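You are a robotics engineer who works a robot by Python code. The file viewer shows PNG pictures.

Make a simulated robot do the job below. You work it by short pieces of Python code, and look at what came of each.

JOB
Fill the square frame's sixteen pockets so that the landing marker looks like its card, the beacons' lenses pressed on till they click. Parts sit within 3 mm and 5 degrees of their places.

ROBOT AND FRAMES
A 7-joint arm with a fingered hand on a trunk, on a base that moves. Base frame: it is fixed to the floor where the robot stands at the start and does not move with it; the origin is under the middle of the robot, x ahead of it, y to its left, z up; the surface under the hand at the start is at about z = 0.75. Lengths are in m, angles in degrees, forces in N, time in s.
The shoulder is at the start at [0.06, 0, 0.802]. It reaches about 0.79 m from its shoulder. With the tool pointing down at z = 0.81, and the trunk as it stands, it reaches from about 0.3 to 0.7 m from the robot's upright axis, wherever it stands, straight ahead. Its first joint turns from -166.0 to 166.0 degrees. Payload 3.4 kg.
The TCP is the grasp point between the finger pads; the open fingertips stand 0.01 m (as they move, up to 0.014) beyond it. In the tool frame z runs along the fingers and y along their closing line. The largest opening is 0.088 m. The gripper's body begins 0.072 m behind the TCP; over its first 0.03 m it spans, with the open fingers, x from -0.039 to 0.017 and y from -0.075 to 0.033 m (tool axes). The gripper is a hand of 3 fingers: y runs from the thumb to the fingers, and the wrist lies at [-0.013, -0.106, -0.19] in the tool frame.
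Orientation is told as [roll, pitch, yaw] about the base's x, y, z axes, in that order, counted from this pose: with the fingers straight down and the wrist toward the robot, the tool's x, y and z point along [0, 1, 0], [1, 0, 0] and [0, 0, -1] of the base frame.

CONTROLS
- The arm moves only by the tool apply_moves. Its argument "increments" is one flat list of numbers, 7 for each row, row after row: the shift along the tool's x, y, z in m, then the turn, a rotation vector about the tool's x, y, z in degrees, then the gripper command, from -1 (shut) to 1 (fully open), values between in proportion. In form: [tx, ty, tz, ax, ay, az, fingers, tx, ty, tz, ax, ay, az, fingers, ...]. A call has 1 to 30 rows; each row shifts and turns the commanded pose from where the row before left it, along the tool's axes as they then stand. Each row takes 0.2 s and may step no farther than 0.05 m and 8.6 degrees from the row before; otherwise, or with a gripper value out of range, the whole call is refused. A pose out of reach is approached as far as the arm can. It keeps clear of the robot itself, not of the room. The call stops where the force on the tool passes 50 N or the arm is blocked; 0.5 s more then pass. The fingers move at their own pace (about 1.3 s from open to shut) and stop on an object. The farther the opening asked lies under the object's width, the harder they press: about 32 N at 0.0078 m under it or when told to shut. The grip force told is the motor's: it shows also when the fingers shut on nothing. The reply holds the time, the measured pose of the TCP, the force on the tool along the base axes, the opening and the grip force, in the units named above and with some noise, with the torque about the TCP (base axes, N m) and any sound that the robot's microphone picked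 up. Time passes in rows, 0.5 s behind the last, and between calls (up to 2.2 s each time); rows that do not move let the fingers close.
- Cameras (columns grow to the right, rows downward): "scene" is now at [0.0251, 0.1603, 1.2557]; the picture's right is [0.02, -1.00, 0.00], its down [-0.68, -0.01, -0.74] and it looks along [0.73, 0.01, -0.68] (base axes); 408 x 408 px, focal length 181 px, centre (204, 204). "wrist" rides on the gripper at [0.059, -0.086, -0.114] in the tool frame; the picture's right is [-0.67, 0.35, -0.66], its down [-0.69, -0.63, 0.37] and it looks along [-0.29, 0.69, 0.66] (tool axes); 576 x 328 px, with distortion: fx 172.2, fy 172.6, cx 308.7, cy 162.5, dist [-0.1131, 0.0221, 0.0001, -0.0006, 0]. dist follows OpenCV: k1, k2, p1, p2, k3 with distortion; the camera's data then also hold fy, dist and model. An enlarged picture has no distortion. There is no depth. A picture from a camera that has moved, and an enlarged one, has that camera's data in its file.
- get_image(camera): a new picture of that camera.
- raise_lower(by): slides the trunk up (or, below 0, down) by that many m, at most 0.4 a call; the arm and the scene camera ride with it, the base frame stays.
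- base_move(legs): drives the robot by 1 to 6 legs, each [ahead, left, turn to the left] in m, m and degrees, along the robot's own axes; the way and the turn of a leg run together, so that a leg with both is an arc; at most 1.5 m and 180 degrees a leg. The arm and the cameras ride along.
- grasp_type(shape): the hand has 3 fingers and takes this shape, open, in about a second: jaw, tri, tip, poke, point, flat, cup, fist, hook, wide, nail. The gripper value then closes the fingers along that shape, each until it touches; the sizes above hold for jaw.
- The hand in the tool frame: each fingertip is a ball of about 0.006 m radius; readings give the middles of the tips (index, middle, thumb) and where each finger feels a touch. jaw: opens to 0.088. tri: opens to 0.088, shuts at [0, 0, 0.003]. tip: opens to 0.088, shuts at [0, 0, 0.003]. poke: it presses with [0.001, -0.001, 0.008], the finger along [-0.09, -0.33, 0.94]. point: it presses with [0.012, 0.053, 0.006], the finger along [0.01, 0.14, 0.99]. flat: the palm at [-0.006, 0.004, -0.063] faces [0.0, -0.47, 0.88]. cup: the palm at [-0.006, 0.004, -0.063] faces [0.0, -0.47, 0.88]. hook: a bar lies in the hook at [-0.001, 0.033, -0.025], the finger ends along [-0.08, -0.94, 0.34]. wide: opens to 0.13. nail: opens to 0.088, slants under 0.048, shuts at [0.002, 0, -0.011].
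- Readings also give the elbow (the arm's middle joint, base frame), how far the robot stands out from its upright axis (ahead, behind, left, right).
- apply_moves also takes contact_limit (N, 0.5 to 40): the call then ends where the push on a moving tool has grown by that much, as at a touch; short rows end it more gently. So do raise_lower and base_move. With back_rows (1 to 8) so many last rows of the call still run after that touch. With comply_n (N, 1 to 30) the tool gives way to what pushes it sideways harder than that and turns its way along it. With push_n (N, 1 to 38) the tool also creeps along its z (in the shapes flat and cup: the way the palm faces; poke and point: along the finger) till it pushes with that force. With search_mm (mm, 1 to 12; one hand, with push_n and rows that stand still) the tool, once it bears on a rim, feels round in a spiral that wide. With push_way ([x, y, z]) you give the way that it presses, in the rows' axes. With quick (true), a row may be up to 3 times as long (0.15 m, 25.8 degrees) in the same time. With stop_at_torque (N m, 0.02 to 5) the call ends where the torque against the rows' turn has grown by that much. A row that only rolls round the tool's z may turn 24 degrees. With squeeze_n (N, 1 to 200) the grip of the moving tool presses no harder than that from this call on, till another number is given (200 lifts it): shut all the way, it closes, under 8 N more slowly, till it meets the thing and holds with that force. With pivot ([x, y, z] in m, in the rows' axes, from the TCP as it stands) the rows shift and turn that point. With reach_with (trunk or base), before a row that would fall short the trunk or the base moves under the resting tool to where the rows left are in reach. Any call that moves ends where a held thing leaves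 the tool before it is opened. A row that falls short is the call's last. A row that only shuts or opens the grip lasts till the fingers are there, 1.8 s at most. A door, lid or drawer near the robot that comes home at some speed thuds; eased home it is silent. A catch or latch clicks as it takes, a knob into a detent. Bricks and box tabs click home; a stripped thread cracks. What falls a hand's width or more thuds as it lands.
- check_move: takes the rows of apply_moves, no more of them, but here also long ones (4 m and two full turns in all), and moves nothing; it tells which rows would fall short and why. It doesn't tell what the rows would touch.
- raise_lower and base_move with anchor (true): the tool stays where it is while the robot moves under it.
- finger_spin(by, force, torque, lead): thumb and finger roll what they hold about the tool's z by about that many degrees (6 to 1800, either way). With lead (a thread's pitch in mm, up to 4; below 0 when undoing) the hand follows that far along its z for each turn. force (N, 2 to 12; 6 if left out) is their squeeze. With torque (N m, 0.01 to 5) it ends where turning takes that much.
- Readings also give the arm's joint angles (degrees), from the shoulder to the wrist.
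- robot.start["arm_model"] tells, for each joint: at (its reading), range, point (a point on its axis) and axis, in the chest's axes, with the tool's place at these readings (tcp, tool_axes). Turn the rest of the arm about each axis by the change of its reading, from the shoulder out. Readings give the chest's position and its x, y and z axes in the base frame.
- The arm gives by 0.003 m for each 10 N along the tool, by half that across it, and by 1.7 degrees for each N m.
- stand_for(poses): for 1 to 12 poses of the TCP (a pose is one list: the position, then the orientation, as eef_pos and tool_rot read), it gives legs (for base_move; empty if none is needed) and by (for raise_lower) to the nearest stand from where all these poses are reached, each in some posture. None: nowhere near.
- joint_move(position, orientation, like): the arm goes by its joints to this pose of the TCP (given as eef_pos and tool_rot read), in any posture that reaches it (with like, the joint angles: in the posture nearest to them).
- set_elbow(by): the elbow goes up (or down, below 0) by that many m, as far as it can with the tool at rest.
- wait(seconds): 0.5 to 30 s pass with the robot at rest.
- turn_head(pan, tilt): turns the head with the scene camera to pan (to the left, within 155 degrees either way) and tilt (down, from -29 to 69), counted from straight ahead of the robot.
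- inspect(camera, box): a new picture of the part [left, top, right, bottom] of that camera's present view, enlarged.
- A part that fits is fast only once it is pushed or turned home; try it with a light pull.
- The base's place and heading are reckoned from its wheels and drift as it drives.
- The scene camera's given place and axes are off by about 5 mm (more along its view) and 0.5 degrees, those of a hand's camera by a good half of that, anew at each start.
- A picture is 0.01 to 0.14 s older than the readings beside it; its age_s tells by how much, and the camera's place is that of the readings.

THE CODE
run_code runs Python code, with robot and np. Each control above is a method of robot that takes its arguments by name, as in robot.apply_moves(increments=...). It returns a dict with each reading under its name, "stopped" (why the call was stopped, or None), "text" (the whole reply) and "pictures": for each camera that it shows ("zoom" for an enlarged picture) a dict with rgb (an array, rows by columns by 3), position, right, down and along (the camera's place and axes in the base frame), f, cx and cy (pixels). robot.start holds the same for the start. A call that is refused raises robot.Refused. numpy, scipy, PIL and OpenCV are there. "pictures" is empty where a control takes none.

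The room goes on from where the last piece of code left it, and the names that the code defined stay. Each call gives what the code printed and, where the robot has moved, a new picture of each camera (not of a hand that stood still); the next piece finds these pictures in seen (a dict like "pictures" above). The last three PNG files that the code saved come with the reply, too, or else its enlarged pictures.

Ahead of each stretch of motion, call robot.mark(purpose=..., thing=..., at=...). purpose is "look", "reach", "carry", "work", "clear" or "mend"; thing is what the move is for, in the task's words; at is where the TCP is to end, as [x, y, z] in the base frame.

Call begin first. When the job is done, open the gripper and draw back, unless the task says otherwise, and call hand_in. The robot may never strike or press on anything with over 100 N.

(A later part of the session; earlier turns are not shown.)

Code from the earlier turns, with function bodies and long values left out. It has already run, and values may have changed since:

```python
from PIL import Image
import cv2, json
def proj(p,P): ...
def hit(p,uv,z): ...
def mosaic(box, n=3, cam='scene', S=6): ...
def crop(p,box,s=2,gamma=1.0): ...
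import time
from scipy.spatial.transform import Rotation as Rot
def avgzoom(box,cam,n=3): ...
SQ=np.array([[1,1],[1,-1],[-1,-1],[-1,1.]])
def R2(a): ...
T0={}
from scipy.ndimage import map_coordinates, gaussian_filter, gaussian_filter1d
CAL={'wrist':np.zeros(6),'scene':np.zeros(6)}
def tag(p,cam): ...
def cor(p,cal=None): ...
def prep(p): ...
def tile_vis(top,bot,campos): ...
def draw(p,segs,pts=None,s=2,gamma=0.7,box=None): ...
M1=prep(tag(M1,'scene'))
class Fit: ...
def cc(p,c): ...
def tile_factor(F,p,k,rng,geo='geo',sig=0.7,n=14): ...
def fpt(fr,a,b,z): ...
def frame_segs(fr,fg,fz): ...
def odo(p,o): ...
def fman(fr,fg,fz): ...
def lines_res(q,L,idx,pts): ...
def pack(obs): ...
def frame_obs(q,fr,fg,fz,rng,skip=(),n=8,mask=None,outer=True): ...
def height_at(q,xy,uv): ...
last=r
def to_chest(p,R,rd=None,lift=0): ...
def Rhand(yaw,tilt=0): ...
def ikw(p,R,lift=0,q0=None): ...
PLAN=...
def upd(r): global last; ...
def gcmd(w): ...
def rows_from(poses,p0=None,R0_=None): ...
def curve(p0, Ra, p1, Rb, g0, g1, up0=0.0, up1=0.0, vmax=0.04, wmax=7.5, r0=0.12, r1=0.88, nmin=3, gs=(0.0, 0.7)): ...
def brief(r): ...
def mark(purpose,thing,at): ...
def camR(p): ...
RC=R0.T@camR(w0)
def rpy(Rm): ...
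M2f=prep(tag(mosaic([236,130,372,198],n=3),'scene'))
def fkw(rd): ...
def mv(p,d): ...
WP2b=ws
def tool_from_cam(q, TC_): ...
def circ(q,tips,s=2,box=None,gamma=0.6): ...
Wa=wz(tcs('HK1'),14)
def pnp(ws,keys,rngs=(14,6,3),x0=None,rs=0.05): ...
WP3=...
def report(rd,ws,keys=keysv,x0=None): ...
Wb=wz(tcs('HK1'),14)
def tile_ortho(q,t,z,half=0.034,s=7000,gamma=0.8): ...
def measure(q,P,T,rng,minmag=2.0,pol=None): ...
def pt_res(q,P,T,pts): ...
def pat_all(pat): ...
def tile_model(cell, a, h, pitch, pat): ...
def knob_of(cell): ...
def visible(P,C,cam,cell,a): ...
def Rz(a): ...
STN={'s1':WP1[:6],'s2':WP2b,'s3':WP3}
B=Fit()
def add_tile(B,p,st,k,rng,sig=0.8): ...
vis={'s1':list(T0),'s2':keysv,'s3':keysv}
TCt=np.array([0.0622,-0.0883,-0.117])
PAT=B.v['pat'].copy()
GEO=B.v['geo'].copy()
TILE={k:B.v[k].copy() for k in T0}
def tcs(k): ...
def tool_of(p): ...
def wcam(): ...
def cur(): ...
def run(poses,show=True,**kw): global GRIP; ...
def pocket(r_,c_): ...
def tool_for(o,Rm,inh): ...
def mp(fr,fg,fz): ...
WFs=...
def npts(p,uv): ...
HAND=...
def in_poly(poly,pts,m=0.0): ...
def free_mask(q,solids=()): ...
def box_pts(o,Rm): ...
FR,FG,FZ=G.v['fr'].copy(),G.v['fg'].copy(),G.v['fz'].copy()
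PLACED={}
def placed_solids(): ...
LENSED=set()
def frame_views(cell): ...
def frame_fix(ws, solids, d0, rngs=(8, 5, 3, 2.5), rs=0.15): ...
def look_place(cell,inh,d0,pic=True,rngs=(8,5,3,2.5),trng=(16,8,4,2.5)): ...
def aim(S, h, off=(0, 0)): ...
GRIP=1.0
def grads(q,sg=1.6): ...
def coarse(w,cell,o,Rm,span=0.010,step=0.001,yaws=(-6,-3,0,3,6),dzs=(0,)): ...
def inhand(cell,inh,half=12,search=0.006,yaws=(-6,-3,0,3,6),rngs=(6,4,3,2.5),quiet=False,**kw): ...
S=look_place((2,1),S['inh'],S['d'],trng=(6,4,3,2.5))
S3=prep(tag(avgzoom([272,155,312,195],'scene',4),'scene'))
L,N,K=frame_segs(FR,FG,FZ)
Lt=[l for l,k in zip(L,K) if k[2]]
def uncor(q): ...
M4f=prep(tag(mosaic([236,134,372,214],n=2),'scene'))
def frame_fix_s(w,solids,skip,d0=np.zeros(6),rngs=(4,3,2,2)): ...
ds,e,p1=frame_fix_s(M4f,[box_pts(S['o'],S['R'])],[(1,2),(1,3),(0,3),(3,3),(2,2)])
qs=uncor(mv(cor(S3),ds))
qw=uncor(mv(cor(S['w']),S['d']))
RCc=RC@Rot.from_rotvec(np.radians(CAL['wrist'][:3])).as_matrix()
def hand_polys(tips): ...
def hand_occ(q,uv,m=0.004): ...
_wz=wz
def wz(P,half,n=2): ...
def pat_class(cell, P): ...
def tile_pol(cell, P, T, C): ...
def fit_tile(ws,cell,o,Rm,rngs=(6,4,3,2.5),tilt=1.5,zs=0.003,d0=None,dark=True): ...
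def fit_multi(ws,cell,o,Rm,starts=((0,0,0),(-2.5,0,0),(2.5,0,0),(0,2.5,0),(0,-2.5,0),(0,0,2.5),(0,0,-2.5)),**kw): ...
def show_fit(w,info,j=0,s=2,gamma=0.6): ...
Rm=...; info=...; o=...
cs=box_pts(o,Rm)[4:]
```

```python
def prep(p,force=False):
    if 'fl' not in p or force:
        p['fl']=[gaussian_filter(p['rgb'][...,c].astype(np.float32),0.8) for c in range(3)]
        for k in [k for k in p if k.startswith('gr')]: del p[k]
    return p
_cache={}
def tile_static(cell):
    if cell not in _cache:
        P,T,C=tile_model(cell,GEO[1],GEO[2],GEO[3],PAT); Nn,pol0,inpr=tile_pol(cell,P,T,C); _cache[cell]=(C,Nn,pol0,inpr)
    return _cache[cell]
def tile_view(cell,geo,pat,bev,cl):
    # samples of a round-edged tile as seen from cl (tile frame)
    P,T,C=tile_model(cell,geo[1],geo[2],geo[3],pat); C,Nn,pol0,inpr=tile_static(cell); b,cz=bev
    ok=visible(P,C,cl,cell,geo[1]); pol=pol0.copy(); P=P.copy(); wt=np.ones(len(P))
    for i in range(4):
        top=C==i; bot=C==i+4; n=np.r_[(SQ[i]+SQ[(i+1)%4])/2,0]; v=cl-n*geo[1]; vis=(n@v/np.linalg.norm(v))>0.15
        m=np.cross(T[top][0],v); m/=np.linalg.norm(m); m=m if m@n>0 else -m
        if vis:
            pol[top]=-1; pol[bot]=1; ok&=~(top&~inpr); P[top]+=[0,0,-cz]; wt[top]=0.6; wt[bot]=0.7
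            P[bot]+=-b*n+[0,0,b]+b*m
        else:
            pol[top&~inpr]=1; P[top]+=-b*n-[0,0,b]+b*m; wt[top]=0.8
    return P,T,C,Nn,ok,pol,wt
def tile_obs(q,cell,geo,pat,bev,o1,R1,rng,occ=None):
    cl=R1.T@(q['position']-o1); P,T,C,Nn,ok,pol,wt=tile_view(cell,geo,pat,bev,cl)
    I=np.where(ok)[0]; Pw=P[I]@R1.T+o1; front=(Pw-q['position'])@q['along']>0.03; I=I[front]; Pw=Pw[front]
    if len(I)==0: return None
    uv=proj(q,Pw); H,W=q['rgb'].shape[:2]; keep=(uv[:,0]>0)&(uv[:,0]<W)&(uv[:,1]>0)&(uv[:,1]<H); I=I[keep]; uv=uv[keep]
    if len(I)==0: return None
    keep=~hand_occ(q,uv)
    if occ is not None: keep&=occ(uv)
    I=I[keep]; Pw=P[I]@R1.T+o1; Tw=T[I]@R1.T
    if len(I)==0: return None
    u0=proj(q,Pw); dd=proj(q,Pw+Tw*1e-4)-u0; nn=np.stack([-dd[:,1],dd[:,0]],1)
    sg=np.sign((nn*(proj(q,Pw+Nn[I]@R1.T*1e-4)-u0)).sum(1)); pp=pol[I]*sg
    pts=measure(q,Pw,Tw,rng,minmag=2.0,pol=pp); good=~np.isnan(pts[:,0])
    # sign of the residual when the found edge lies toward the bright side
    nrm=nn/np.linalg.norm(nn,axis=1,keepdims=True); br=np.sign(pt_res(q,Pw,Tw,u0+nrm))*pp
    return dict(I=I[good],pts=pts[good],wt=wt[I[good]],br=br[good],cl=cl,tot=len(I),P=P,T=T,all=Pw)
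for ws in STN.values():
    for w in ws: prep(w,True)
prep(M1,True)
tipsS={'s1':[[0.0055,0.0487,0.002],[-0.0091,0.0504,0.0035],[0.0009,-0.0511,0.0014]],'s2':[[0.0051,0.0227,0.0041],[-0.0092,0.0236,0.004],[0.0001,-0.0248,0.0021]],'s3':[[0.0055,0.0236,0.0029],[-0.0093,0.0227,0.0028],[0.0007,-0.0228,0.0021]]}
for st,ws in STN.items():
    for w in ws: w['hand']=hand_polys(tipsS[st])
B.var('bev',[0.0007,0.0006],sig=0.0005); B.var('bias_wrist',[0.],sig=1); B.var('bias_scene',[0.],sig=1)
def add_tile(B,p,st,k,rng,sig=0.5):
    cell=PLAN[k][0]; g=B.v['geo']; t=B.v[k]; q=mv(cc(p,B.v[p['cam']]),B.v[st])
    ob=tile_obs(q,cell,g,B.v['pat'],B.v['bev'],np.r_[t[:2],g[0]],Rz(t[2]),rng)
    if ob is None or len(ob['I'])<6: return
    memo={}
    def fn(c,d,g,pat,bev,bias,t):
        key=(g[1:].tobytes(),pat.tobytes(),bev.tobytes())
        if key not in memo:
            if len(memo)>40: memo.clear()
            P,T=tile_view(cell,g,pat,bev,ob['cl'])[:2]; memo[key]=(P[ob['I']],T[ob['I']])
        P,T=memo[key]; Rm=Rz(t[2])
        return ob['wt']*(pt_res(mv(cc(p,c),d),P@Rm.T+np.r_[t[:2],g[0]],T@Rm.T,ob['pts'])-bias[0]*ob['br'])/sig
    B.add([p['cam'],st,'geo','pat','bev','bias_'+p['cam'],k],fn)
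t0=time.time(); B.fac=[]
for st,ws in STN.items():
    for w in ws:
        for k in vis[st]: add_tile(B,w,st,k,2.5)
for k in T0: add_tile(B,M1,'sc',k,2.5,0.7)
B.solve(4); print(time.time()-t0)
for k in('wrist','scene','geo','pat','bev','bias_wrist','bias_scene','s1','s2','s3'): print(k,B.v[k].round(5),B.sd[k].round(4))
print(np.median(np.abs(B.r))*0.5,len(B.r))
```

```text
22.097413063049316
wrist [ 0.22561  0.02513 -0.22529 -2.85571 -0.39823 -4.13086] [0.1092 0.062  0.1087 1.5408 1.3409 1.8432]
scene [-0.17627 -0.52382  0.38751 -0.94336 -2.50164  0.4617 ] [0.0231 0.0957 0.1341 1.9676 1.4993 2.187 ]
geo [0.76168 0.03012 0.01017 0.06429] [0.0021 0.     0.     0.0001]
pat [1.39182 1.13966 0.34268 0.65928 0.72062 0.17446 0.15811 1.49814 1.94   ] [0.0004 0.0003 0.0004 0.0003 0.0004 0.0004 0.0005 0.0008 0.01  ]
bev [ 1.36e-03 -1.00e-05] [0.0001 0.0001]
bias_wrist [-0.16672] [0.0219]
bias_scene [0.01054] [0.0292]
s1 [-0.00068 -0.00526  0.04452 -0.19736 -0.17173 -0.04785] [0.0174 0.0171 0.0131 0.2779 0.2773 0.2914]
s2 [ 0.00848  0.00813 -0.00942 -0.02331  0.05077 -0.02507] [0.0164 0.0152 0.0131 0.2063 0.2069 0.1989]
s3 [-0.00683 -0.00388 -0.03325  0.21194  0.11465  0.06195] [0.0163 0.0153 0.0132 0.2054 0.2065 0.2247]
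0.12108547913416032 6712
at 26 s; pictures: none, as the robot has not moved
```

```python
CAL['wrist']=B.v['wrist'].copy(); CAL['scene']=B.v['scene'].copy(); TCt=np.array([0.0624,-0.0893,-0.117])
RCc=RC@Rot.from_rotvec(np.radians(CAL['wrist'][:3])).as_matrix()
PAT=B.v['pat'].copy(); GEO=B.v['geo'].copy(); BEV=B.v['bev'].copy(); BIAS={'wrist':B.v['bias_wrist'][0],'scene':0.0,'none':0.0}; TILE={k:B.v[k].copy() for k in T0}
def fit_tile(ws,cell,o,Rm,rngs=(6,4,2.5,2),tilt=1.5,zs=0.003,d0=None,occ=None):
    qs=[cor(w) for w in ws]; d=np.zeros(6) if d0 is None else d0.copy()
    def pose(d): return o+d[3:]/1000,Rot.from_rotvec(np.radians(d[:3])).as_matrix()@Rm
    for rng in rngs:
        G=Fit(); G.var('d',d,mean=np.zeros(6),sig=[tilt,tilt,6,6,6,zs*1000]); o1,R1=pose(d); dbg=[]; tot=0; allp=[]
        for q in qs:
            ob=tile_obs(q,cell,GEO,PAT,BEV,o1,R1,rng,occ=None if occ is None else occ(q))
            if ob is None: dbg.append(np.zeros((0,2))); allp.append(np.zeros((0,3))); continue
            dbg.append(ob['pts']); tot+=ob['tot']; allp.append(ob['all']); bi=BIAS['wrist'] if 'hand' in q else 0.0
            def fn(d,q=q,ob=ob,bi=bi):
                o2,R2_=pose(d); return ob['wt']*(pt_res(q,ob['P'][ob['I']]@R2_.T+o2,ob['T'][ob['I']]@R2_.T,ob['pts'])-bi*ob['br'])/max(rng/6,0.35)
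            if len(ob['I']): G.add(['d'],fn)
        G.solve(5); d=G.v['d']
    o1,R1=pose(d); return o1,R1,dict(res=np.median(np.abs(G.r))*0.35,n=len(G.r),tot=tot,score=np.exp(-0.5*(G.r/1.5)**2).sum()/max(tot,1),sd=G.sd['d'],pts=dbg,P=allp[0],allp=allp,d=d)
def free_mask(q,solids=()):
    polys=list(q.get('hand',[]))+[cv2.convexHull(npts(q,proj(q,S_)).astype(np.float32))[:,0] for S_ in solids if ((S_-q['position'])@q['along']).min()>0.02]
    def f(pts):
        n=npts(q,pts); ok=np.ones(len(pts),bool)
        for pl in polys: ok&=~in_poly(pl,n,3.0/q['f'])
        return ok
    return f
_fv=frame_views
def frame_views(cell):
    ws=_fv(cell)
    for w in ws: w['hand']=hand_polys(last['fingertips'])
    return ws
# tile as it lies now (frame world of the old fit)
oN,RN=o.copy(),Rm.copy()
for w in WFs+[M4f,M2f,S3]: prep(w,True)
for w in WFs: w['hand']=[HAND]
wsN=[wz(box_pts(oN,RN),12)]+frame_views((2,1))
G=Fit(); G.var('fr',FR,sig=[.02,.02,2]); G.var('fg',FG,mean=[0.0643,0.0015,0.1271,0.139],sig=[.00003,.0005,.003,.003]); G.var('fz',FZ,sig=[.003,.002,.002,.0001])
G.var('da',np.zeros(6),sig=[.15,.15,.05,.4,.4,.4]); G.var('db',np.zeros(6),sig=[.15,.15,.05,.4,.4,.4]); G.var('dc',np.zeros(6),sig=[.1,.1,.2,3,3,3])
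oa=np.array([0.6932,-0.1573,0.7919])
sets=[('da',WFs,[box_pts(oa,Rz(25.1))],()),('db',wsN,[box_pts(oN,RN)],()),('dc',[M4f],[box_pts(oN,RN)],[(1,2),(1,3),(0,3),(3,3),(2,2)])]
for rng in (6,4,3,2,2):
    G.fac=[]
    for dk,ws,sol,sk in sets:
        for ww in ws:
            q=cor(ww); qm=mv(q,G.v[dk]); obs=frame_obs(qm,G.v['fr'],G.v['fg'],G.v['fz'],min(rng,3) if dk=='dc' else rng,skip=sk,mask=free_mask(qm,sol))
            if not obs: continue
            i1,p1=pack(obs); G.add(['fr','fg','fz',dk],lambda fr,fg,fz,d,q=q,i1=i1,p1=p1:lines_res(mv(q,d),frame_segs(fr,fg,fz)[0],i1,p1)/0.5)
    G.solve(3,free=None if rng<5 else ['da','db','dc','fr'])
print({k:G.v[k].round(5) for k in G.v},np.median(np.abs(G.r))*0.5,len(G.r))
FR,FG,FZ=G.v['fr'].copy(),G.v['fg'].copy(),G.v['fz'].copy(); DF=G.v['db'].copy()
qw=uncor(mv(cor(wsN[0]),DF)); qs=uncor(mv(cor(S3),G.v['dc']))
for nm,ws in (('wrist',[qw]),('both',[qw,qs])):
    o,Rm,info=fit_multi(ws,(2,1),oN,RN,tilt=4,zs=0.005)
    print(nm,(R2(-FR[2])@(o[:2]-pocket(2,1))*1000).round(2),round((o[2]-GEO[2]-FZ[0])*1000,2),Rot.from_matrix(Rz(-FR[2])@Rm).as_euler('xyz',degrees=True).round(2),{k:np.round(info[k],2) for k in('res','n','tot','score','sd')})
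cs=box_pts(o,Rm)[4:]; print(np.c_[(cs[:,:2]-pocket(2,1))@R2(FR[2]),cs[:,2]-FZ[0]].round(4))
o2,Rm2,info=fit_multi([Wb if 0 else prep(Wb,True)],(2,1),np.array([0.6724,0.2855,0.7630]),Rz(21.4)); print('gripped on tray',o2.round(4),Rot.from_matrix(Rm2).as_euler('xyz',degrees=True).round(2),GEO[0],{k:np.round(info[k],2) for k in('res','n','tot','score','sd')})
```

```text
{'fr': array([ 0.73192, -0.16573, 20.33972]), 'fg': array([0.06431, 0.00148, 0.12719, 0.13918]), 'fz': array([0.76189, 0.00569, 0.00771, 0.01   ]), 'da': array([ 0.21064,  0.06838, -0.186  ,  1.02686,  0.46005,  0.00819]), 'db': array([ 0.05601, -0.44052,  0.1529 , -1.0604 , -0.29115,  0.0093 ]), 'dc': array([ 0.60285, -0.23796,  0.15511,  1.88202, -9.47864, -1.03117])} 0.24919487482546626 1326
wrist [-1.38  8.31] 2.47 [ 6.25 -0.65 -0.62] {'res': np.float64(0.09), 'n': np.int64(97), 'tot': np.int64(111), 'score': np.float64(0.82), 'sd': array([0.13, 0.14, 0.07, 0.11, 0.07, 0.2 ])}
both [-2.98 11.02] 7.3 [ 8.25  0.95 -1.21] {'res': np.float64(0.39), 'n': np.int64(120), 'tot': np.int64(233), 'score': np.float64(0.34), 'sd': array([0.13, 0.09, 0.08, 0.07, 0.05, 0.12])}
[[ 0.0277  0.0416  0.0112]
 [ 0.0263 -0.018   0.0026]
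 [-0.0339 -0.0167  0.0036]
 [-0.0325  0.0429  0.0122]]
gripped on tray [0.6715 0.2843 0.7636] [-0.12  0.29 21.45] 0.7616787459486154 {'res': np.float64(0.07), 'n': np.int64(92), 'tot': np.int64(92), 'score': np.float64(0.97), 'sd': array([0.15, 0.11, 0.08, 0.08, 0.05, 0.13])}
at 26 s; pictures: 328_zoom.png, 329_zoom.png, 330_zoom.png
```

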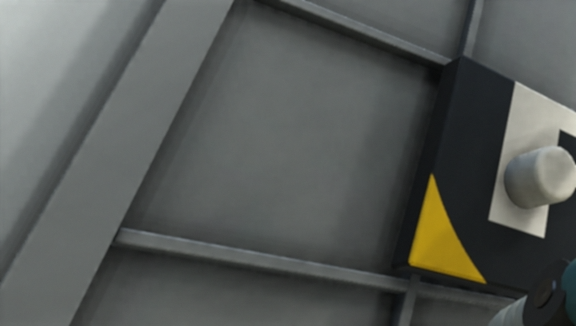

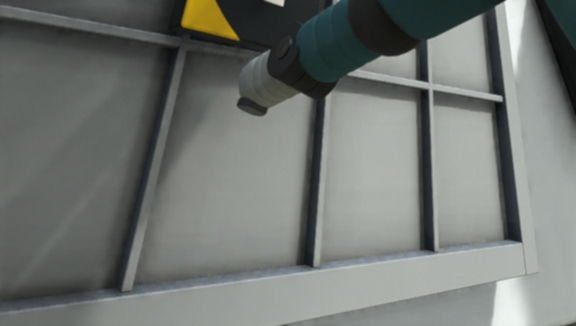

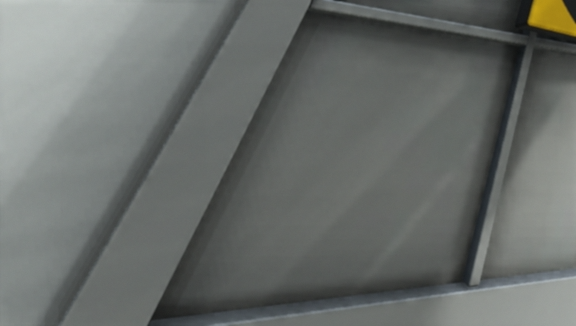

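```python
OLD={'wrist':np.array([0.33239,0.0855,-0.31137,-3.42197,-1.66879,-3.95974]),'scene':np.array([-0.09572,-0.59551,0.30416,-1.42511,-2.70437,1.32916])}
def d_between(qa,qb): return np.r_[np.degrees(Rot.from_matrix(camR(qb)@camR(qa).T).as_rotvec()),(qb['position']-qa['position'])*1000]
d_old={'da':np.array([0.23861,0.15801,0,0,0,0]),'db':S['d'],'dc':ds}
G=Fit(); G.var('fr',[0.73194,-0.16437,20.646],sig=[.02,.02,2]); G.var('fg',[0.06439,0.00148,0.12729,0.13918],mean=[0.0643,0.0015,0.1271,0.139],sig=[.00003,.0005,.003,.003]); G.var('fz',[0.76184,0.0055,0.00764,0.01],sig=[.003,.002,.002,.0001])
for dk,ws,sol,sk in sets:
    d0=d_between(cor(ws[0]),mv(cor(ws[0],OLD),d_old[dk])); print(dk,d0.round(2))
    G.var(dk,d0,mean=np.zeros(6),sig=[.15,.15,.05,.4,.4,.4] if dk!='dc' else [.1,.1,.2,3,3,3])
for rng in (3,2.5,2,2):
    G.fac=[]
    for dk,ws,sol,sk in sets:
        for ww in ws:
            q=cor(ww); qm=mv(q,G.v[dk]); obs=frame_obs(qm,G.v['fr'],G.v['fg'],G.v['fz'],rng,skip=sk,mask=free_mask(qm,sol))
            if not obs: continue
            i1,p1=pack(obs); G.add(['fr','fg','fz',dk],lambda fr,fg,fz,d,q=q,i1=i1,p1=p1:lines_res(mv(q,d),frame_segs(fr,fg,fz)[0],i1,p1)/0.5)
    G.solve(3)
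print({k:G.v[k].round(5) for k in G.v},np.median(np.abs(G.r))*0.5,len(G.r))
FR,FG,FZ=G.v['fr'].copy(),G.v['fg'].copy(),G.v['fz'].copy(); DF=G.v['db'].copy(); DS=G.v['dc'].copy()
qw=uncor(mv(cor(wsN[0]),DF)); qs=uncor(mv(cor(S3),DS))
for nm,ws in (('wrist',[qw]),('both',[qw,qs])):
    o,Rm,info=fit_multi(ws,(2,1),oN,RN,tilt=4,zs=0.005)
    print(nm,(R2(-FR[2])@(o[:2]-pocket(2,1))*1000).round(2),round((o[2]-GEO[2]-FZ[0])*1000,2),Rot.from_matrix(Rz(-FR[2])@Rm).as_euler('xyz',degrees=True).round(2),{k:np.round(info[k],2) for k in('res','n','tot','score','sd')})
cs=box_pts(o,Rm)[4:]; print(np.c_[(cs[:,:2]-pocket(2,1))@R2(FR[2]),cs[:,2]-FZ[0]].round(4))
Image.fromarray(show_fit(qw,info,0,2)).save('z1.png')
```

```text
da [0.18 0.06 0.1  0.62 1.26 0.01]
db [0.02 0.01 0.18 1.59 1.67 0.88]
dc [ 0.05 -0.02  0.15 -0.55  1.8   0.94]
{'fr': array([ 0.73035, -0.16594, 20.50678]), 'fg': array([0.0643 , 0.00144, 0.12718, 0.13894]), 'fz': array([0.76128, 0.00573, 0.00769, 0.01   ]), 'da': array([ 0.24597,  0.16142, -0.04402, -0.43588, -0.16497, -0.30438]), 'db': array([0.06422, 0.04157, 0.04961, 0.44653, 0.1451 , 0.30908]), 'dc': array([ 0.05716,  0.01508, -0.00308, -0.5593 ,  1.15512,  0.29047])} 0.11404661536416691 1492
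wrist [0.5  8.31] 2.67 [ 6.42 -0.2  -0.89] {'res': np.float64(0.09), 'n': np.int64(97), 'tot': np.int64(111), 'score': np.float64(0.82), 'sd': array([0.13, 0.14, 0.07, 0.11, 0.07, 0.2 ])}
both [0.39 8.5 ] 3.05 [ 6.44  0.   -0.96] {'res': np.float64(0.13), 'n': np.int64(182), 'tot': np.int64(234), 'score': np.float64(0.69), 'sd': array([0.09, 0.05, 0.06, 0.04, 0.03, 0.05])}
[[ 0.031   0.0391  0.0065]
 [ 0.03   -0.0208 -0.0003]
 [-0.0302 -0.0198 -0.0003]
 [-0.0292  0.0401  0.0065]]
at 26 s; pictures: z1.png
```

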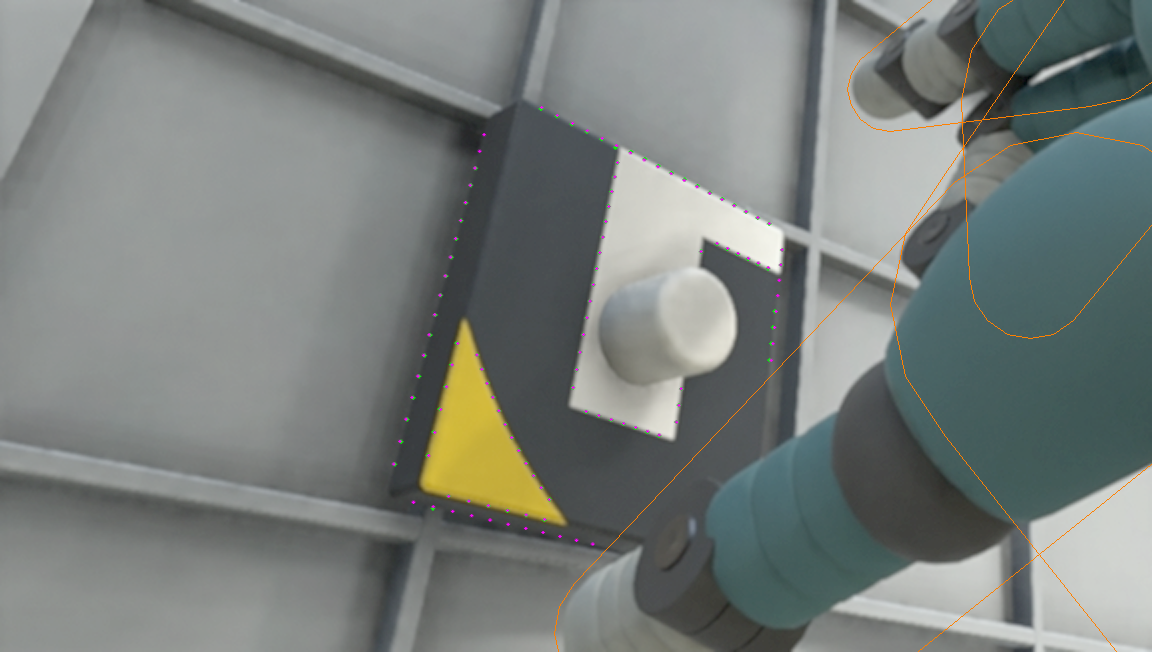

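```python
GZ=0.0128   # TCP over the tile's top when gripping
w_=wsN[0]; ptF,RtF=tool_from_cam(mv(cor(w_),DF),TCt); p0,Ra=tool_of(w_); A=Ra@RtF.T
kn=o+Rm@[0,0,0.009]; tp=p0+A@(kn+[0,0,GZ-0.009+0.0005]-ptF); print((tp-p0).round(4))
Rg=Rhand(-3.0); g=gcmd(0.032); d=tp-p0
path=[(p0+d*np.array([a,a,b]),Rg,g) for a,b in((0.6,0.15),(1,0.45),(1,0.8),(1,1))]
mark('mend','black centre tile',tp); r=run(path,contact_limit=3)
pt_,Rt_=cur()
def inhand(cell,inh,half=12,search=0.004,yaws=(-4,-2,0,2,4),quiet=False,occ=None,**kw):
    pt_,Rt_=tool_of(wcam()); o=pt_+Rt_@inh[0]; Rm=Rt_@inh[1]
    w=wz(box_pts(o,Rm),half)
    o1,R1,info=fit_tile([w],cell,o,Rm,occ=occ,**kw)
    if info['score']<0.8 and search:
        o2,R2_=coarse(w,cell,o,Rm,search,yaws=yaws); c=fit_multi([w],cell,o2,R2_,occ=occ,**kw)
        if c[2]['score']>info['score']: o1,R1,info=c
    new=(Rt_.T@(o1-pt_),Rt_.T@R1)
    if not quiet: print('tile',o1.round(4),Rot.from_matrix(R1).as_euler('xyz',degrees=True).round(2),'in tool',new[0].round(4),'turn vs guess',np.degrees(Rot.from_matrix(new[1]@inh[1].T).as_rotvec()).round(2),'res',round(info['res'],2),info['n'],'score',round(info['score'],2),info['sd'].round(2))
    return new,o1,R1,w,info
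oW=p0+A@(o-ptF); RW=A@Rm
inh,o1,R1,w,info=inhand((2,1),(Rt_.T@(oW-pt_),Rt_.T@RW))
print('knob in tool',(inh[0]+inh[1]@[0,0,0.009]).round(4))
Image.fromarray(show_fit(w,info,0,2)).save('z1.png')
```

```text
[-0.0015  0.0039 -0.0201]
t: 27.8 | eef_pos: [0.687, -0.1411, 0.7909] | tool_rot: [-0.5, -0.3, -3.3] | wrist_force: [0.1, -0.2, 0.3] | torque: [-0.01, 0.02, 0.03] | width: 0.0318 | gripper_force: 0.1 | joint angles: [-10.4, -12.9, -61.5, 117.6, 10.0, 35.9, -36.2] | chest position: [0.2757, 0.0158, 0.8013]
    fingertips: [[0.0005, 0.019, 0.0026], [-0.0075, -0.0029, -0.0397], [-0.0001, -0.0206, 0.0024]]
    joints allow a turn about the tool's z of: [170.0, -120.0]
    at [ 0.6882 -0.1401  0.7886] miss mm [1.91 0.17 1.03] deg [-0.27 -0.28 -0.39]
tile [ 0.6865 -0.1386  0.7754] [ 6.21  0.07 19.5 ] in tool [ 0.0015 -0.0018  0.0132] turn vs guess [ 0.01 -0.18 -0.  ] res 0.14 74 score 0.7 [0.24 0.12 0.09 0.1  0.08 0.2 ]
knob in tool [ 0.0006 -0.0014  0.0043]
at 28 s; pictures: scene, wrist, z1.png
```

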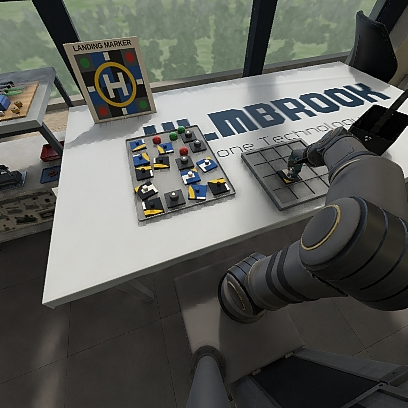

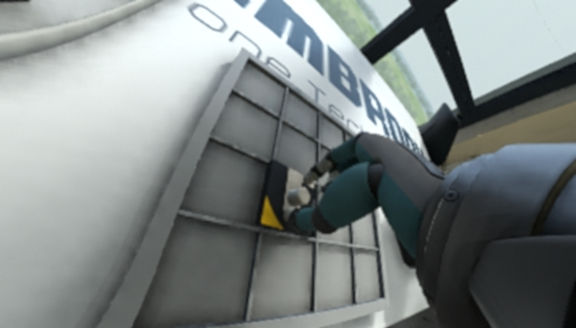

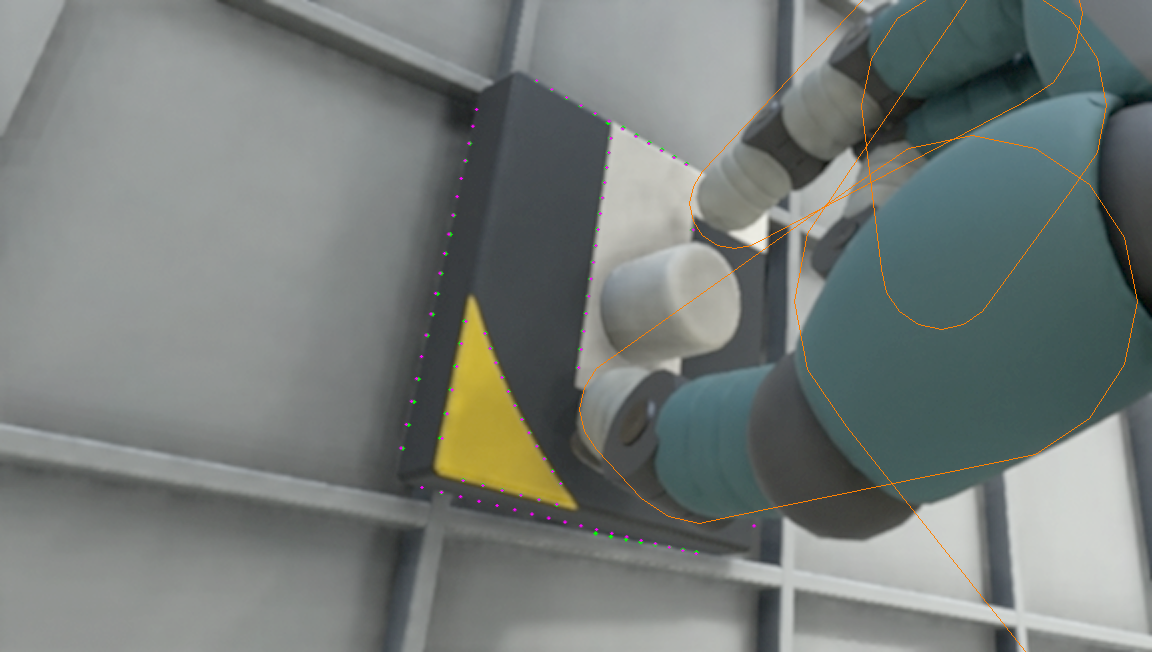

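```python
p0,Ra=cur(); r=run([(p0,Ra,-1.0)],squeeze_n=12)
def look_place(cell,inh,d0,pic=True,rngs=(6,4,2.5,2),**kw):
    inh,o,Rm,w,info=inhand(cell,inh,**kw)
    ws=[w]+frame_views(cell)
    d,fi=frame_fix(ws,[box_pts(o,Rm)],d0,rngs)
    pt,Rt=tool_from_cam(mv(cor(w),d),TCt); of=pt+Rt@inh[0]; Rf=Rt@inh[1]
    loc=R2(-FR[2])@(of[:2]-pocket(*cell)); eul=Rot.from_matrix(Rz(-FR[2])@Rf).as_euler('xyz',degrees=True)
    cs=box_pts(of,Rf)[4:]; cl=np.c_[(cs[:,:2]-pocket(*cell))@R2(FR[2]),cs[:,2]-FZ[0]]*1000
    print('frame fix',d.round(2),'res',round(fi['res'],2),fi['n'],fi['sd'].round(2))
    print('  tile vs pocket mm',(loc*1000).round(2),'bottom over floor',round(cl[:,2].mean(),2),'deg',eul.round(2),'corners',cl.round(1).tolist())
    if pic:
        L,N,K=frame_segs(FR,FG,FZ); Lt=[l for l,k in zip(L,K) if k[2]]
        im=draw(mv(cor(w),d),[l for l,k in zip(L,K) if k[2] and k[:2]==tuple(cell)],fi['pts'][0],s=1.6,gamma=0.6)
        for uv in proj(cor(w),info['P']): cv2.circle(im,tuple(int(v) for v in ((uv*1.6-0.5)*16).round()),14,(0,255,255),-1,cv2.LINE_AA,4)
        Image.fromarray(im).save('w1.png')
    return dict(inh=inh,d=d,pt=pt,Rt=Rt,o=of,R=Rf,loc=loc,eul=eul,h=cl[:,2].mean()/1000,w=w,cell=cell,corners=cl,ws=ws,fi=fi,info=info)
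S=look_place((2,1),inh,DF)
print('knob in tool',(S['inh'][0]+S['inh'][1]@[0,0,0.009]).round(4))
```

```text
t: 29.2 | eef_pos: [0.6868, -0.1411, 0.7908] | tool_rot: [-0.5, -0.2, -3.3] | wrist_force: [0.0, 0.2, -0.1] | torque: [0.01, 0.02, 0.0] | width: 0.0102 | gripper_force: 12.3 | joint angles: [-10.4, -12.9, -61.4, 117.6, 10.0, 35.9, -36.2] | chest position: [0.2757, 0.0158, 0.8012]
    mean force: [-0.08, -0.15, 0.14]
    fingertips: [[0.0013, 0.0101, 0.0028], [-0.0082, -0.0025, -0.0422], [-0.0007, -0.0128, 0.0023]]
    touch: [[0.0016, 0.0077, 0.0033], -, [-0.0001, -0.0089, 0.0028]]
    joints allow a turn about the tool's z of: [170.0, -120.0]
    at [ 0.6879 -0.1401  0.7885] miss mm [-0.27 -0.   -0.15] deg [ 0.01  0.02 -0.02]
tile [ 0.6867 -0.1392  0.7748] [ 5.73 -0.54 22.05] in tool [ 0.0009 -0.0014  0.0137] turn vs guess [-0.78 -0.19 -2.57] res 0.1 63 score 0.84 [0.29 0.19 0.14 0.18 0.11 0.29]
frame fix [ 0.04  0.03  0.06 -0.17 -0.58 -0.64] res 0.15 421 [0.03 0.02 0.01 0.04 0.07 0.07]
  tile vs pocket mm [0.33 7.88] bottom over floor 2.64 deg [ 5.78 -0.52  1.6 ] corners [[29.6, 39.7, 5.9], [31.4, -20.2, -0.1], [-28.8, -21.9, -0.7], [-30.6, 38.0, 5.4]]
knob in tool [ 0.0001 -0.001   0.0047]
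at 29 s; pictures: scene, wrist, w1.png
```

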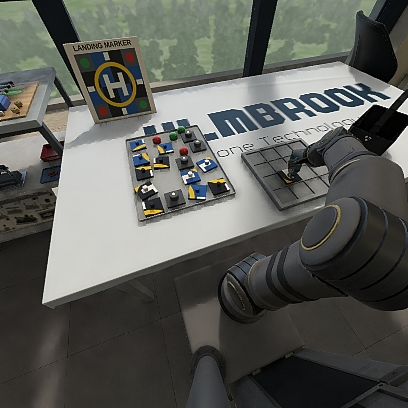

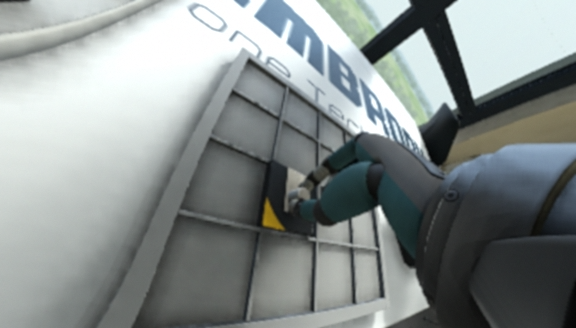

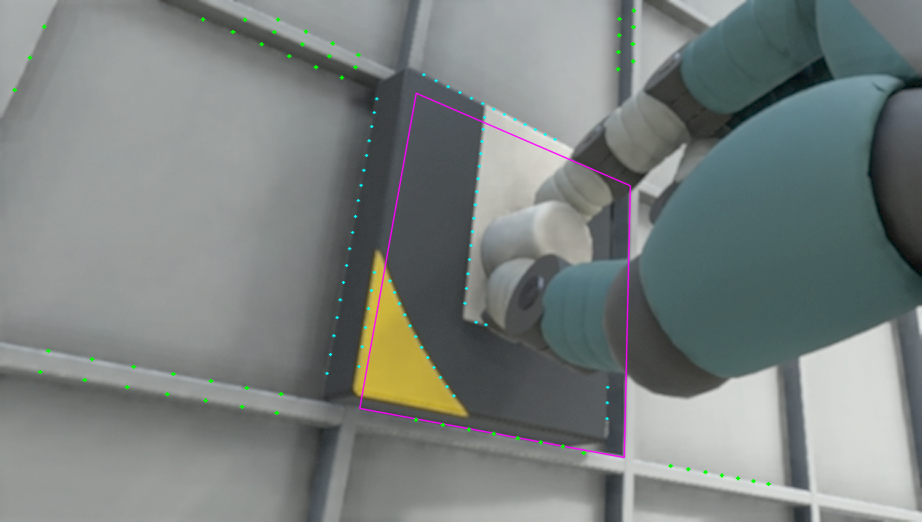

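```python
def tile_at(cell,x,y,h,roll=0,pitch=0,yaw=0):
    # x,y,h: middle of the tile's underside in the pocket's axes (mm)
    Rm=Rz(FR[2])@Rot.from_euler('xyz',[roll,pitch,yaw],degrees=True).as_matrix()
    b=np.r_[pocket(*cell)+R2(FR[2])@np.array([x,y])/1000,FZ[0]+h/1000]
    return b+Rm@[0,0,GEO[2]],Rm
def aim(S,*a,**k):
    tp,tR=tool_for(*tile_at(S['cell'],*a,**k),S['inh']); p0,Ra=tool_of(S['w']); A=Ra@S['Rt'].T
    return p0+A@(tp-S['pt']),A@tR
wps=[(0.1,8.5,4.0,5.8),(0,4,4.2,5.8),(0,-0.2,4.2,5.8),(0,-1.4,4.2,5.8),(0,-1.3,2.7,2.9),(0,-0.8,1.0,0)]
path=[(*aim(S,*a),-1.0) for a in wps]
mark('mend','black centre tile',path[-1][0]); r=run(path,contact_limit=5)
S=look_place((2,1),S['inh'],S['d'])
```

```text
t: 30.9 | eef_pos: [0.6902, -0.1472, 0.788] | tool_rot: [-5.8, -2.1, -4.9] | wrist_force: [0.2, -0.7, -0.5] | torque: [-0.04, 0.02, -0.03] | width: 0.0085 | gripper_force: 11.4 | joint angles: [-5.0, -13.8, -54.5, 120.4, 2.4, 30.1, -30.3] | chest position: [0.2757, 0.0157, 0.8012]
    fingertips: [[0.0017, 0.0101, 0.0047], [-0.0064, -0.0019, -0.0493], [-0.0007, -0.0114, 0.0023]]
    touch: [[0.0004, 0.0066, 0.0039], -, [0.0002, -0.0076, 0.0031]]
    joints allow a turn about the tool's z of: [190.0, -140.0]
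    at [ 0.6891 -0.1472  0.7873] miss mm [-1.13 -0.13  0.34] deg [0.1  0.14 0.12]
tile [ 0.6889 -0.1469  0.7735] [ 0.5   0.69 21.41] in tool [ 0.0017 -0.0008  0.0137] turn vs guess [ 0.65  0.13 -0.9 ] res 0.13 61 score 0.7 [0.16 0.19 0.15 0.19 0.15 0.25]
frame fix [ 0.33  0.01 -0.1   0.69 -1.12 -0.69] res 0.17 377 [0.02 0.02 0.01 0.05 0.06 0.07]
  tile vs pocket mm [ 0.28 -0.5 ] bottom over floor 0.85 deg [0.81 0.58 0.8 ] corners [[29.9, 30.2, 1.0], [30.7, -30.0, 0.1], [-29.5, -30.9, 0.7], [-30.4, 29.3, 1.6]]
at 31 s; pictures: scene, wrist, w1.png
```

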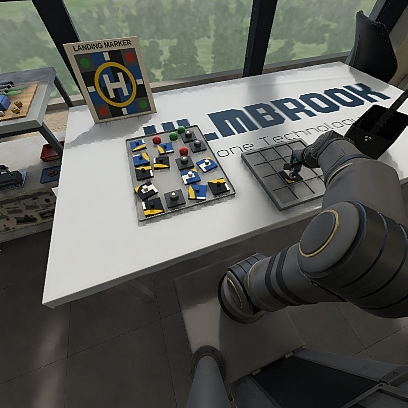

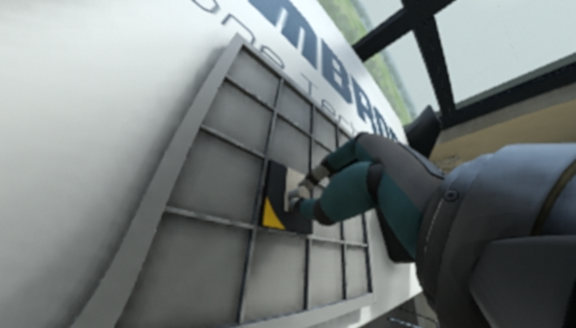

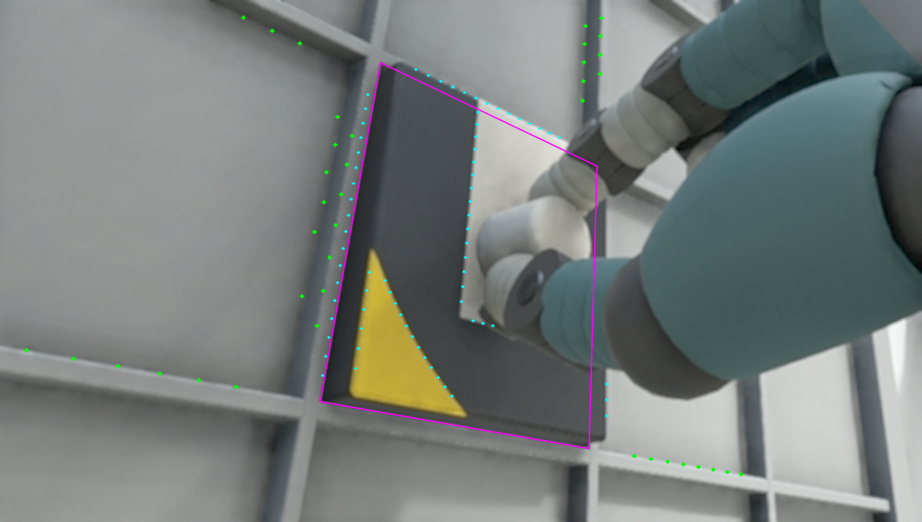

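```python
GZ=0.0125; HOV=0.036; GOPEN=gcmd(0.034)
TRAY=set(T0)-{'HK1'}
NAMES={'HK1':'black centre tile','HK2':'black centre tile','HB1':'blue centre tile','HB2':'blue centre tile',**{k:'blue edge tile' for k in('B1','B2','B3','B4')},**{k:'black edge tile' for k in('K1','K2','K3','K4')},**{k:'beacon base' for k in('bn','bm','bf1','bf2')}}
q=cor(M1); LENS={}
for nm,(uv_,wd) in {'R1':((228,500),0),'G1':((717,395),0),'G2':((953,212),0),'R2':((1030,835),0)}.items():
    LENS[nm]=hit(q,np.array(uv_)/5+[225,115],GEO[0]-GEO[2]+0.0135)[:2]
print(LENS)
def obstacles(skip=None):
    ob=[]
    for k in TRAY:
        if k!=skip: rk,hk=knob_of(PLAN[k][0]); ob+=[(TILE[k][:2],rk,GEO[0]+hk,k),(TILE[k][:2],0.030,GEO[0],k)]
    for k,xy in LENS.items():
        if k!=skip: ob.append((xy,0.018,GEO[0]+0.018,k))
    for cell,(o_,R_) in PLACED.items():
        if cell==skip: continue
        rk,hk=(0.018,0.042) if cell in LENSED else knob_of(cell); ob.append((o_[:2],rk,o_[2]+hk,cell))
    return ob
def clearance(path,p0,Ra,pts,skip=None):
    # least gap between points riding with the tool and the things on the table
    best=(1,None); prev=(p0,Ra)
    for i,(P,Q,g) in enumerate(path):
        for a in (0.25,0.5,0.75,1):
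            X=(prev[0]+pts@prev[1].T)*(1-a)+(P+pts@Q.T)*a
            for xy,rr,z,nm in obstacles(skip):
                dd=np.maximum(np.linalg.norm(X[:,:2]-xy,axis=1)-rr,X[:,2]-z).min()
                if dd<best[0]: best=(round(dd,4),nm,i)
        prev=(P,Q)
    return best
def tip_pts(w): return np.array([[x,s*(w/2+y),0.0105] for x in(-0.008,0.008) for s in(1,-1) for y in(0,0.012)])
def record_placed(S):
    yaw=np.clip(S['eul'][2],-0.9,0.9); loc=np.clip(S['corners'][:,:2].mean(0),-0.6,0.6)
    PLACED[tuple(S['cell'])]=tile_at(S['cell'],loc[0],loc[1],0,0,0,yaw)
def go_hover(k,yaw,tilt=0,release=None,wopen=0.034,hov=HOV,gc=(0,0,0),pt=None,name=None,up=0.075):
    g=gcmd(wopen); p0,Ra=cur()
    if release is not None:
        mark('clear',release,p0+[0,0,0.02]); gr=max(gcmd(last['width']+0.018),GOPEN)
        pre=[(p0,Ra,gr)]
    else: pre=[]; gr=GRIP
    Rg=Rhand(yaw,tilt); tp=(np.r_[TILE[k][:2],GEO[0]+hov] if pt is None else pt)-Rg@np.array(gc)
    path=curve(p0,Ra,tp,Rg,gr,g,up0=up,up1=up,gs=(0.2,0.7))
    cl=clearance(path,p0,Ra,tip_pts(wopen),skip=k); ck=robot.check_move(increments=rows_from(path,p0,Ra))['text'].split('\n')[0]
    print('rows',len(path),'clearance',cl,ck)
    assert 'every row is in reach' in ck
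    if pre: run(pre,show=False)
    mark('reach',name or NAMES[k],tp); return run(path)
def tray_occ(k):
    sol=[]
    for j in TRAY:
        if j!=k:
            rk,hk=knob_of(PLAN[j][0]); t=np.linspace(0,2*np.pi,12)
            sol.append(np.vstack([np.c_[rk*np.cos(t),rk*np.sin(t),np.full(12,z)] for z in (0,hk)])+np.r_[TILE[j][:2],GEO[0]])
    return lambda q:free_mask(q,sol)
def see_tile(k):
    pt_,Rt_=cur(); o=np.r_[TILE[k][:2],GEO[0]]
    inh,o,Rm,w,info=inhand(PLAN[k][0],(Rt_.T@(o-pt_),Rt_.T@Rz(TILE[k][2])),tilt=0.2,zs=0.001,occ=tray_occ(k))
    print('   vs map mm',((o-np.r_[TILE[k][:2],GEO[0]])*1000).round(2))
    Image.fromarray(show_fit(w,info,0,1.4)).save('z1.png'); return o,Rm,info
record_placed(S)
r=go_hover('HK2',63,release='black centre tile')
o,Rm,info=see_tile('HK2')
```

```text
{'R1': array([0.90226907, 0.36101714]), 'G1': array([0.92687014, 0.29392304]), 'G2': array([0.97197142, 0.26360035]), 'R2': array([0.82926497, 0.24081581])}
rows 19 clearance (np.float64(0.0084), (2, 1), 2) every row is in reach
t: 36.5 | eef_pos: [0.6299, 0.3555, 0.7969] | tool_rot: [0.1, 0.2, 62.9] | wrist_force: [-0.9, 0.2, -0.1] | torque: [0.05, 0.02, 0.0] | width: 0.0334 | gripper_force: 0.1 | joint angles: [-35.6, 0.7, -16.9, 109.3, 23.3, 37.8, -37.7] | chest position: [0.2748, 0.0173, 0.8027]
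    fingertips: [[0.0004, 0.0232, 0.0037], [-0.0073, -0.003, -0.0395], [0.0007, -0.0247, 0.0028]]
    joints allow a turn about the tool's z of: [150.0, -110.0]
    at [0.6311 0.3561 0.7961] miss mm [ 1.89  1.47 -1.57] deg [-0.06  0.15 -0.06]
tile [0.6305 0.3552 0.7623] [-6.0000e-02  1.5000e-01  1.2742e+02] in tool [ 0.0001 -0.001   0.0338] turn vs guess [ 0.01 -0.16  0.12] res 0.08 87 score 0.91 [0.13 0.15 0.09 0.07 0.05 0.12]
   vs map mm [1.2  0.58 0.66]
at 37 s; pictures: scene, wrist, z1.png
```

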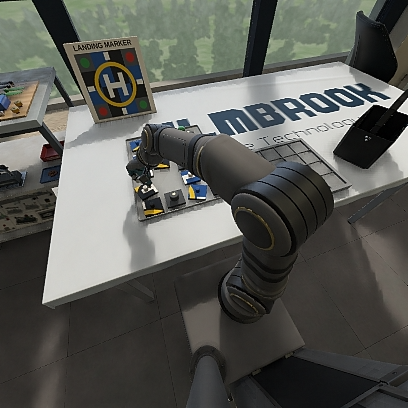

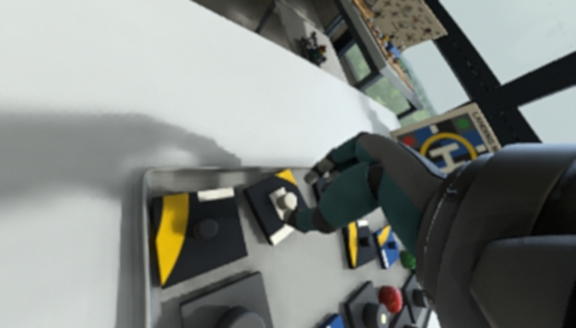

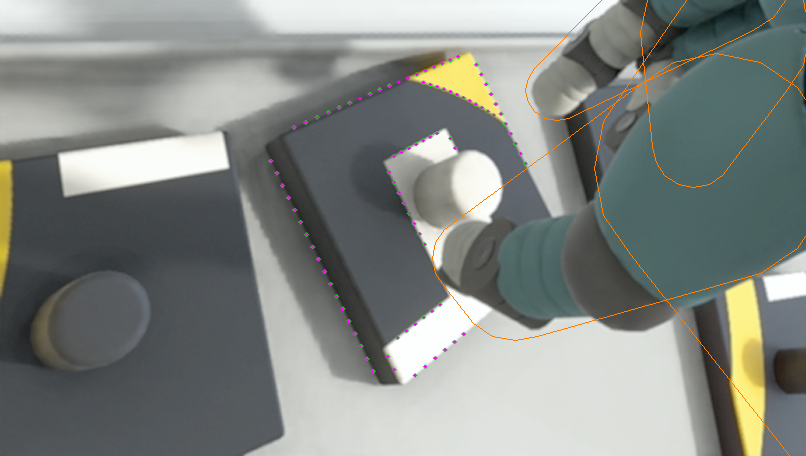

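```python
GC=np.array([-0.0003,-0.001,0])
def grab(k,o,Rm,gz=None,sq=12,gc=None,Rg=None):
    gz=GZ if gz is None else gz; gc=GC if gc is None else gc
    p0,Ra=cur(); Rg=Ra if Rg is None else Rg
    tp=o+[0,0,gz-0.003]-Rg@(gc+[0,0,0.003]); d=tp-p0
    path=[(p0+d*np.array([a,a,b]),Rg,GRIP) for a,b in((0.7,0.35),(1,0.8),(1,1))]+[(tp,Rg,GRIP),(tp,Rg,-1.0)]
    mark('reach',NAMES[k],tp); r=run(path,squeeze_n=sq)
    pt_,Rt_=cur()
    inh,o1,R1,w,info=inhand(PLAN[k][0],(Rt_.T@(o-pt_),Rt_.T@Rm),occ=tray_occ(k))
    print('knob in tool',(inh[0]+inh[1]@[0,0,0.009]).round(4))
    Image.fromarray(show_fit(w,info,0,1.4)).save('z1.png'); return inh
inh=grab('HK2',o,Rm)
```

```text
t: 39.3 | eef_pos: [0.628, 0.3547, 0.7778] | tool_rot: [0.1, 0.1, 62.9] | wrist_force: [-0.8, -0.4, 0.9] | torque: [0.03, 0.02, 0.02] | width: 0.0075 | gripper_force: 11.6 | joint angles: [-35.2, 1.8, -16.7, 112.0, 26.0, 34.5, -40.8] | chest position: [0.2748, 0.0173, 0.8027]
    mean force: [-0.04, 0.1, 0.09]
    fingertips: [[-0.0001, 0.0099, 0.004], [-0.007, -0.0033, -0.044], [0.0, -0.0123, 0.0026]]
    touch: [[0.0003, 0.007, 0.0046], -, [0.0002, -0.008, 0.0032]]
    joints allow a turn about the tool's z of: [10.0, -120.0]
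    at [0.6288 0.355  0.7743] miss mm [-1.88 -1.23 -0.55] deg [-0.01  0.   -0.05]
tile [0.6286 0.3542 0.7611] [  0.25   0.18 127.69] in tool [-0.0002 -0.0008  0.0132] turn vs guess [ 0.29  0.11 -0.27] res 0.08 81 score 0.94 [0.13 0.23 0.09 0.07 0.04 0.09]
knob in tool [-0.0002 -0.0007  0.0042]
at 39 s; pictures: scene, wrist, z1.png
```

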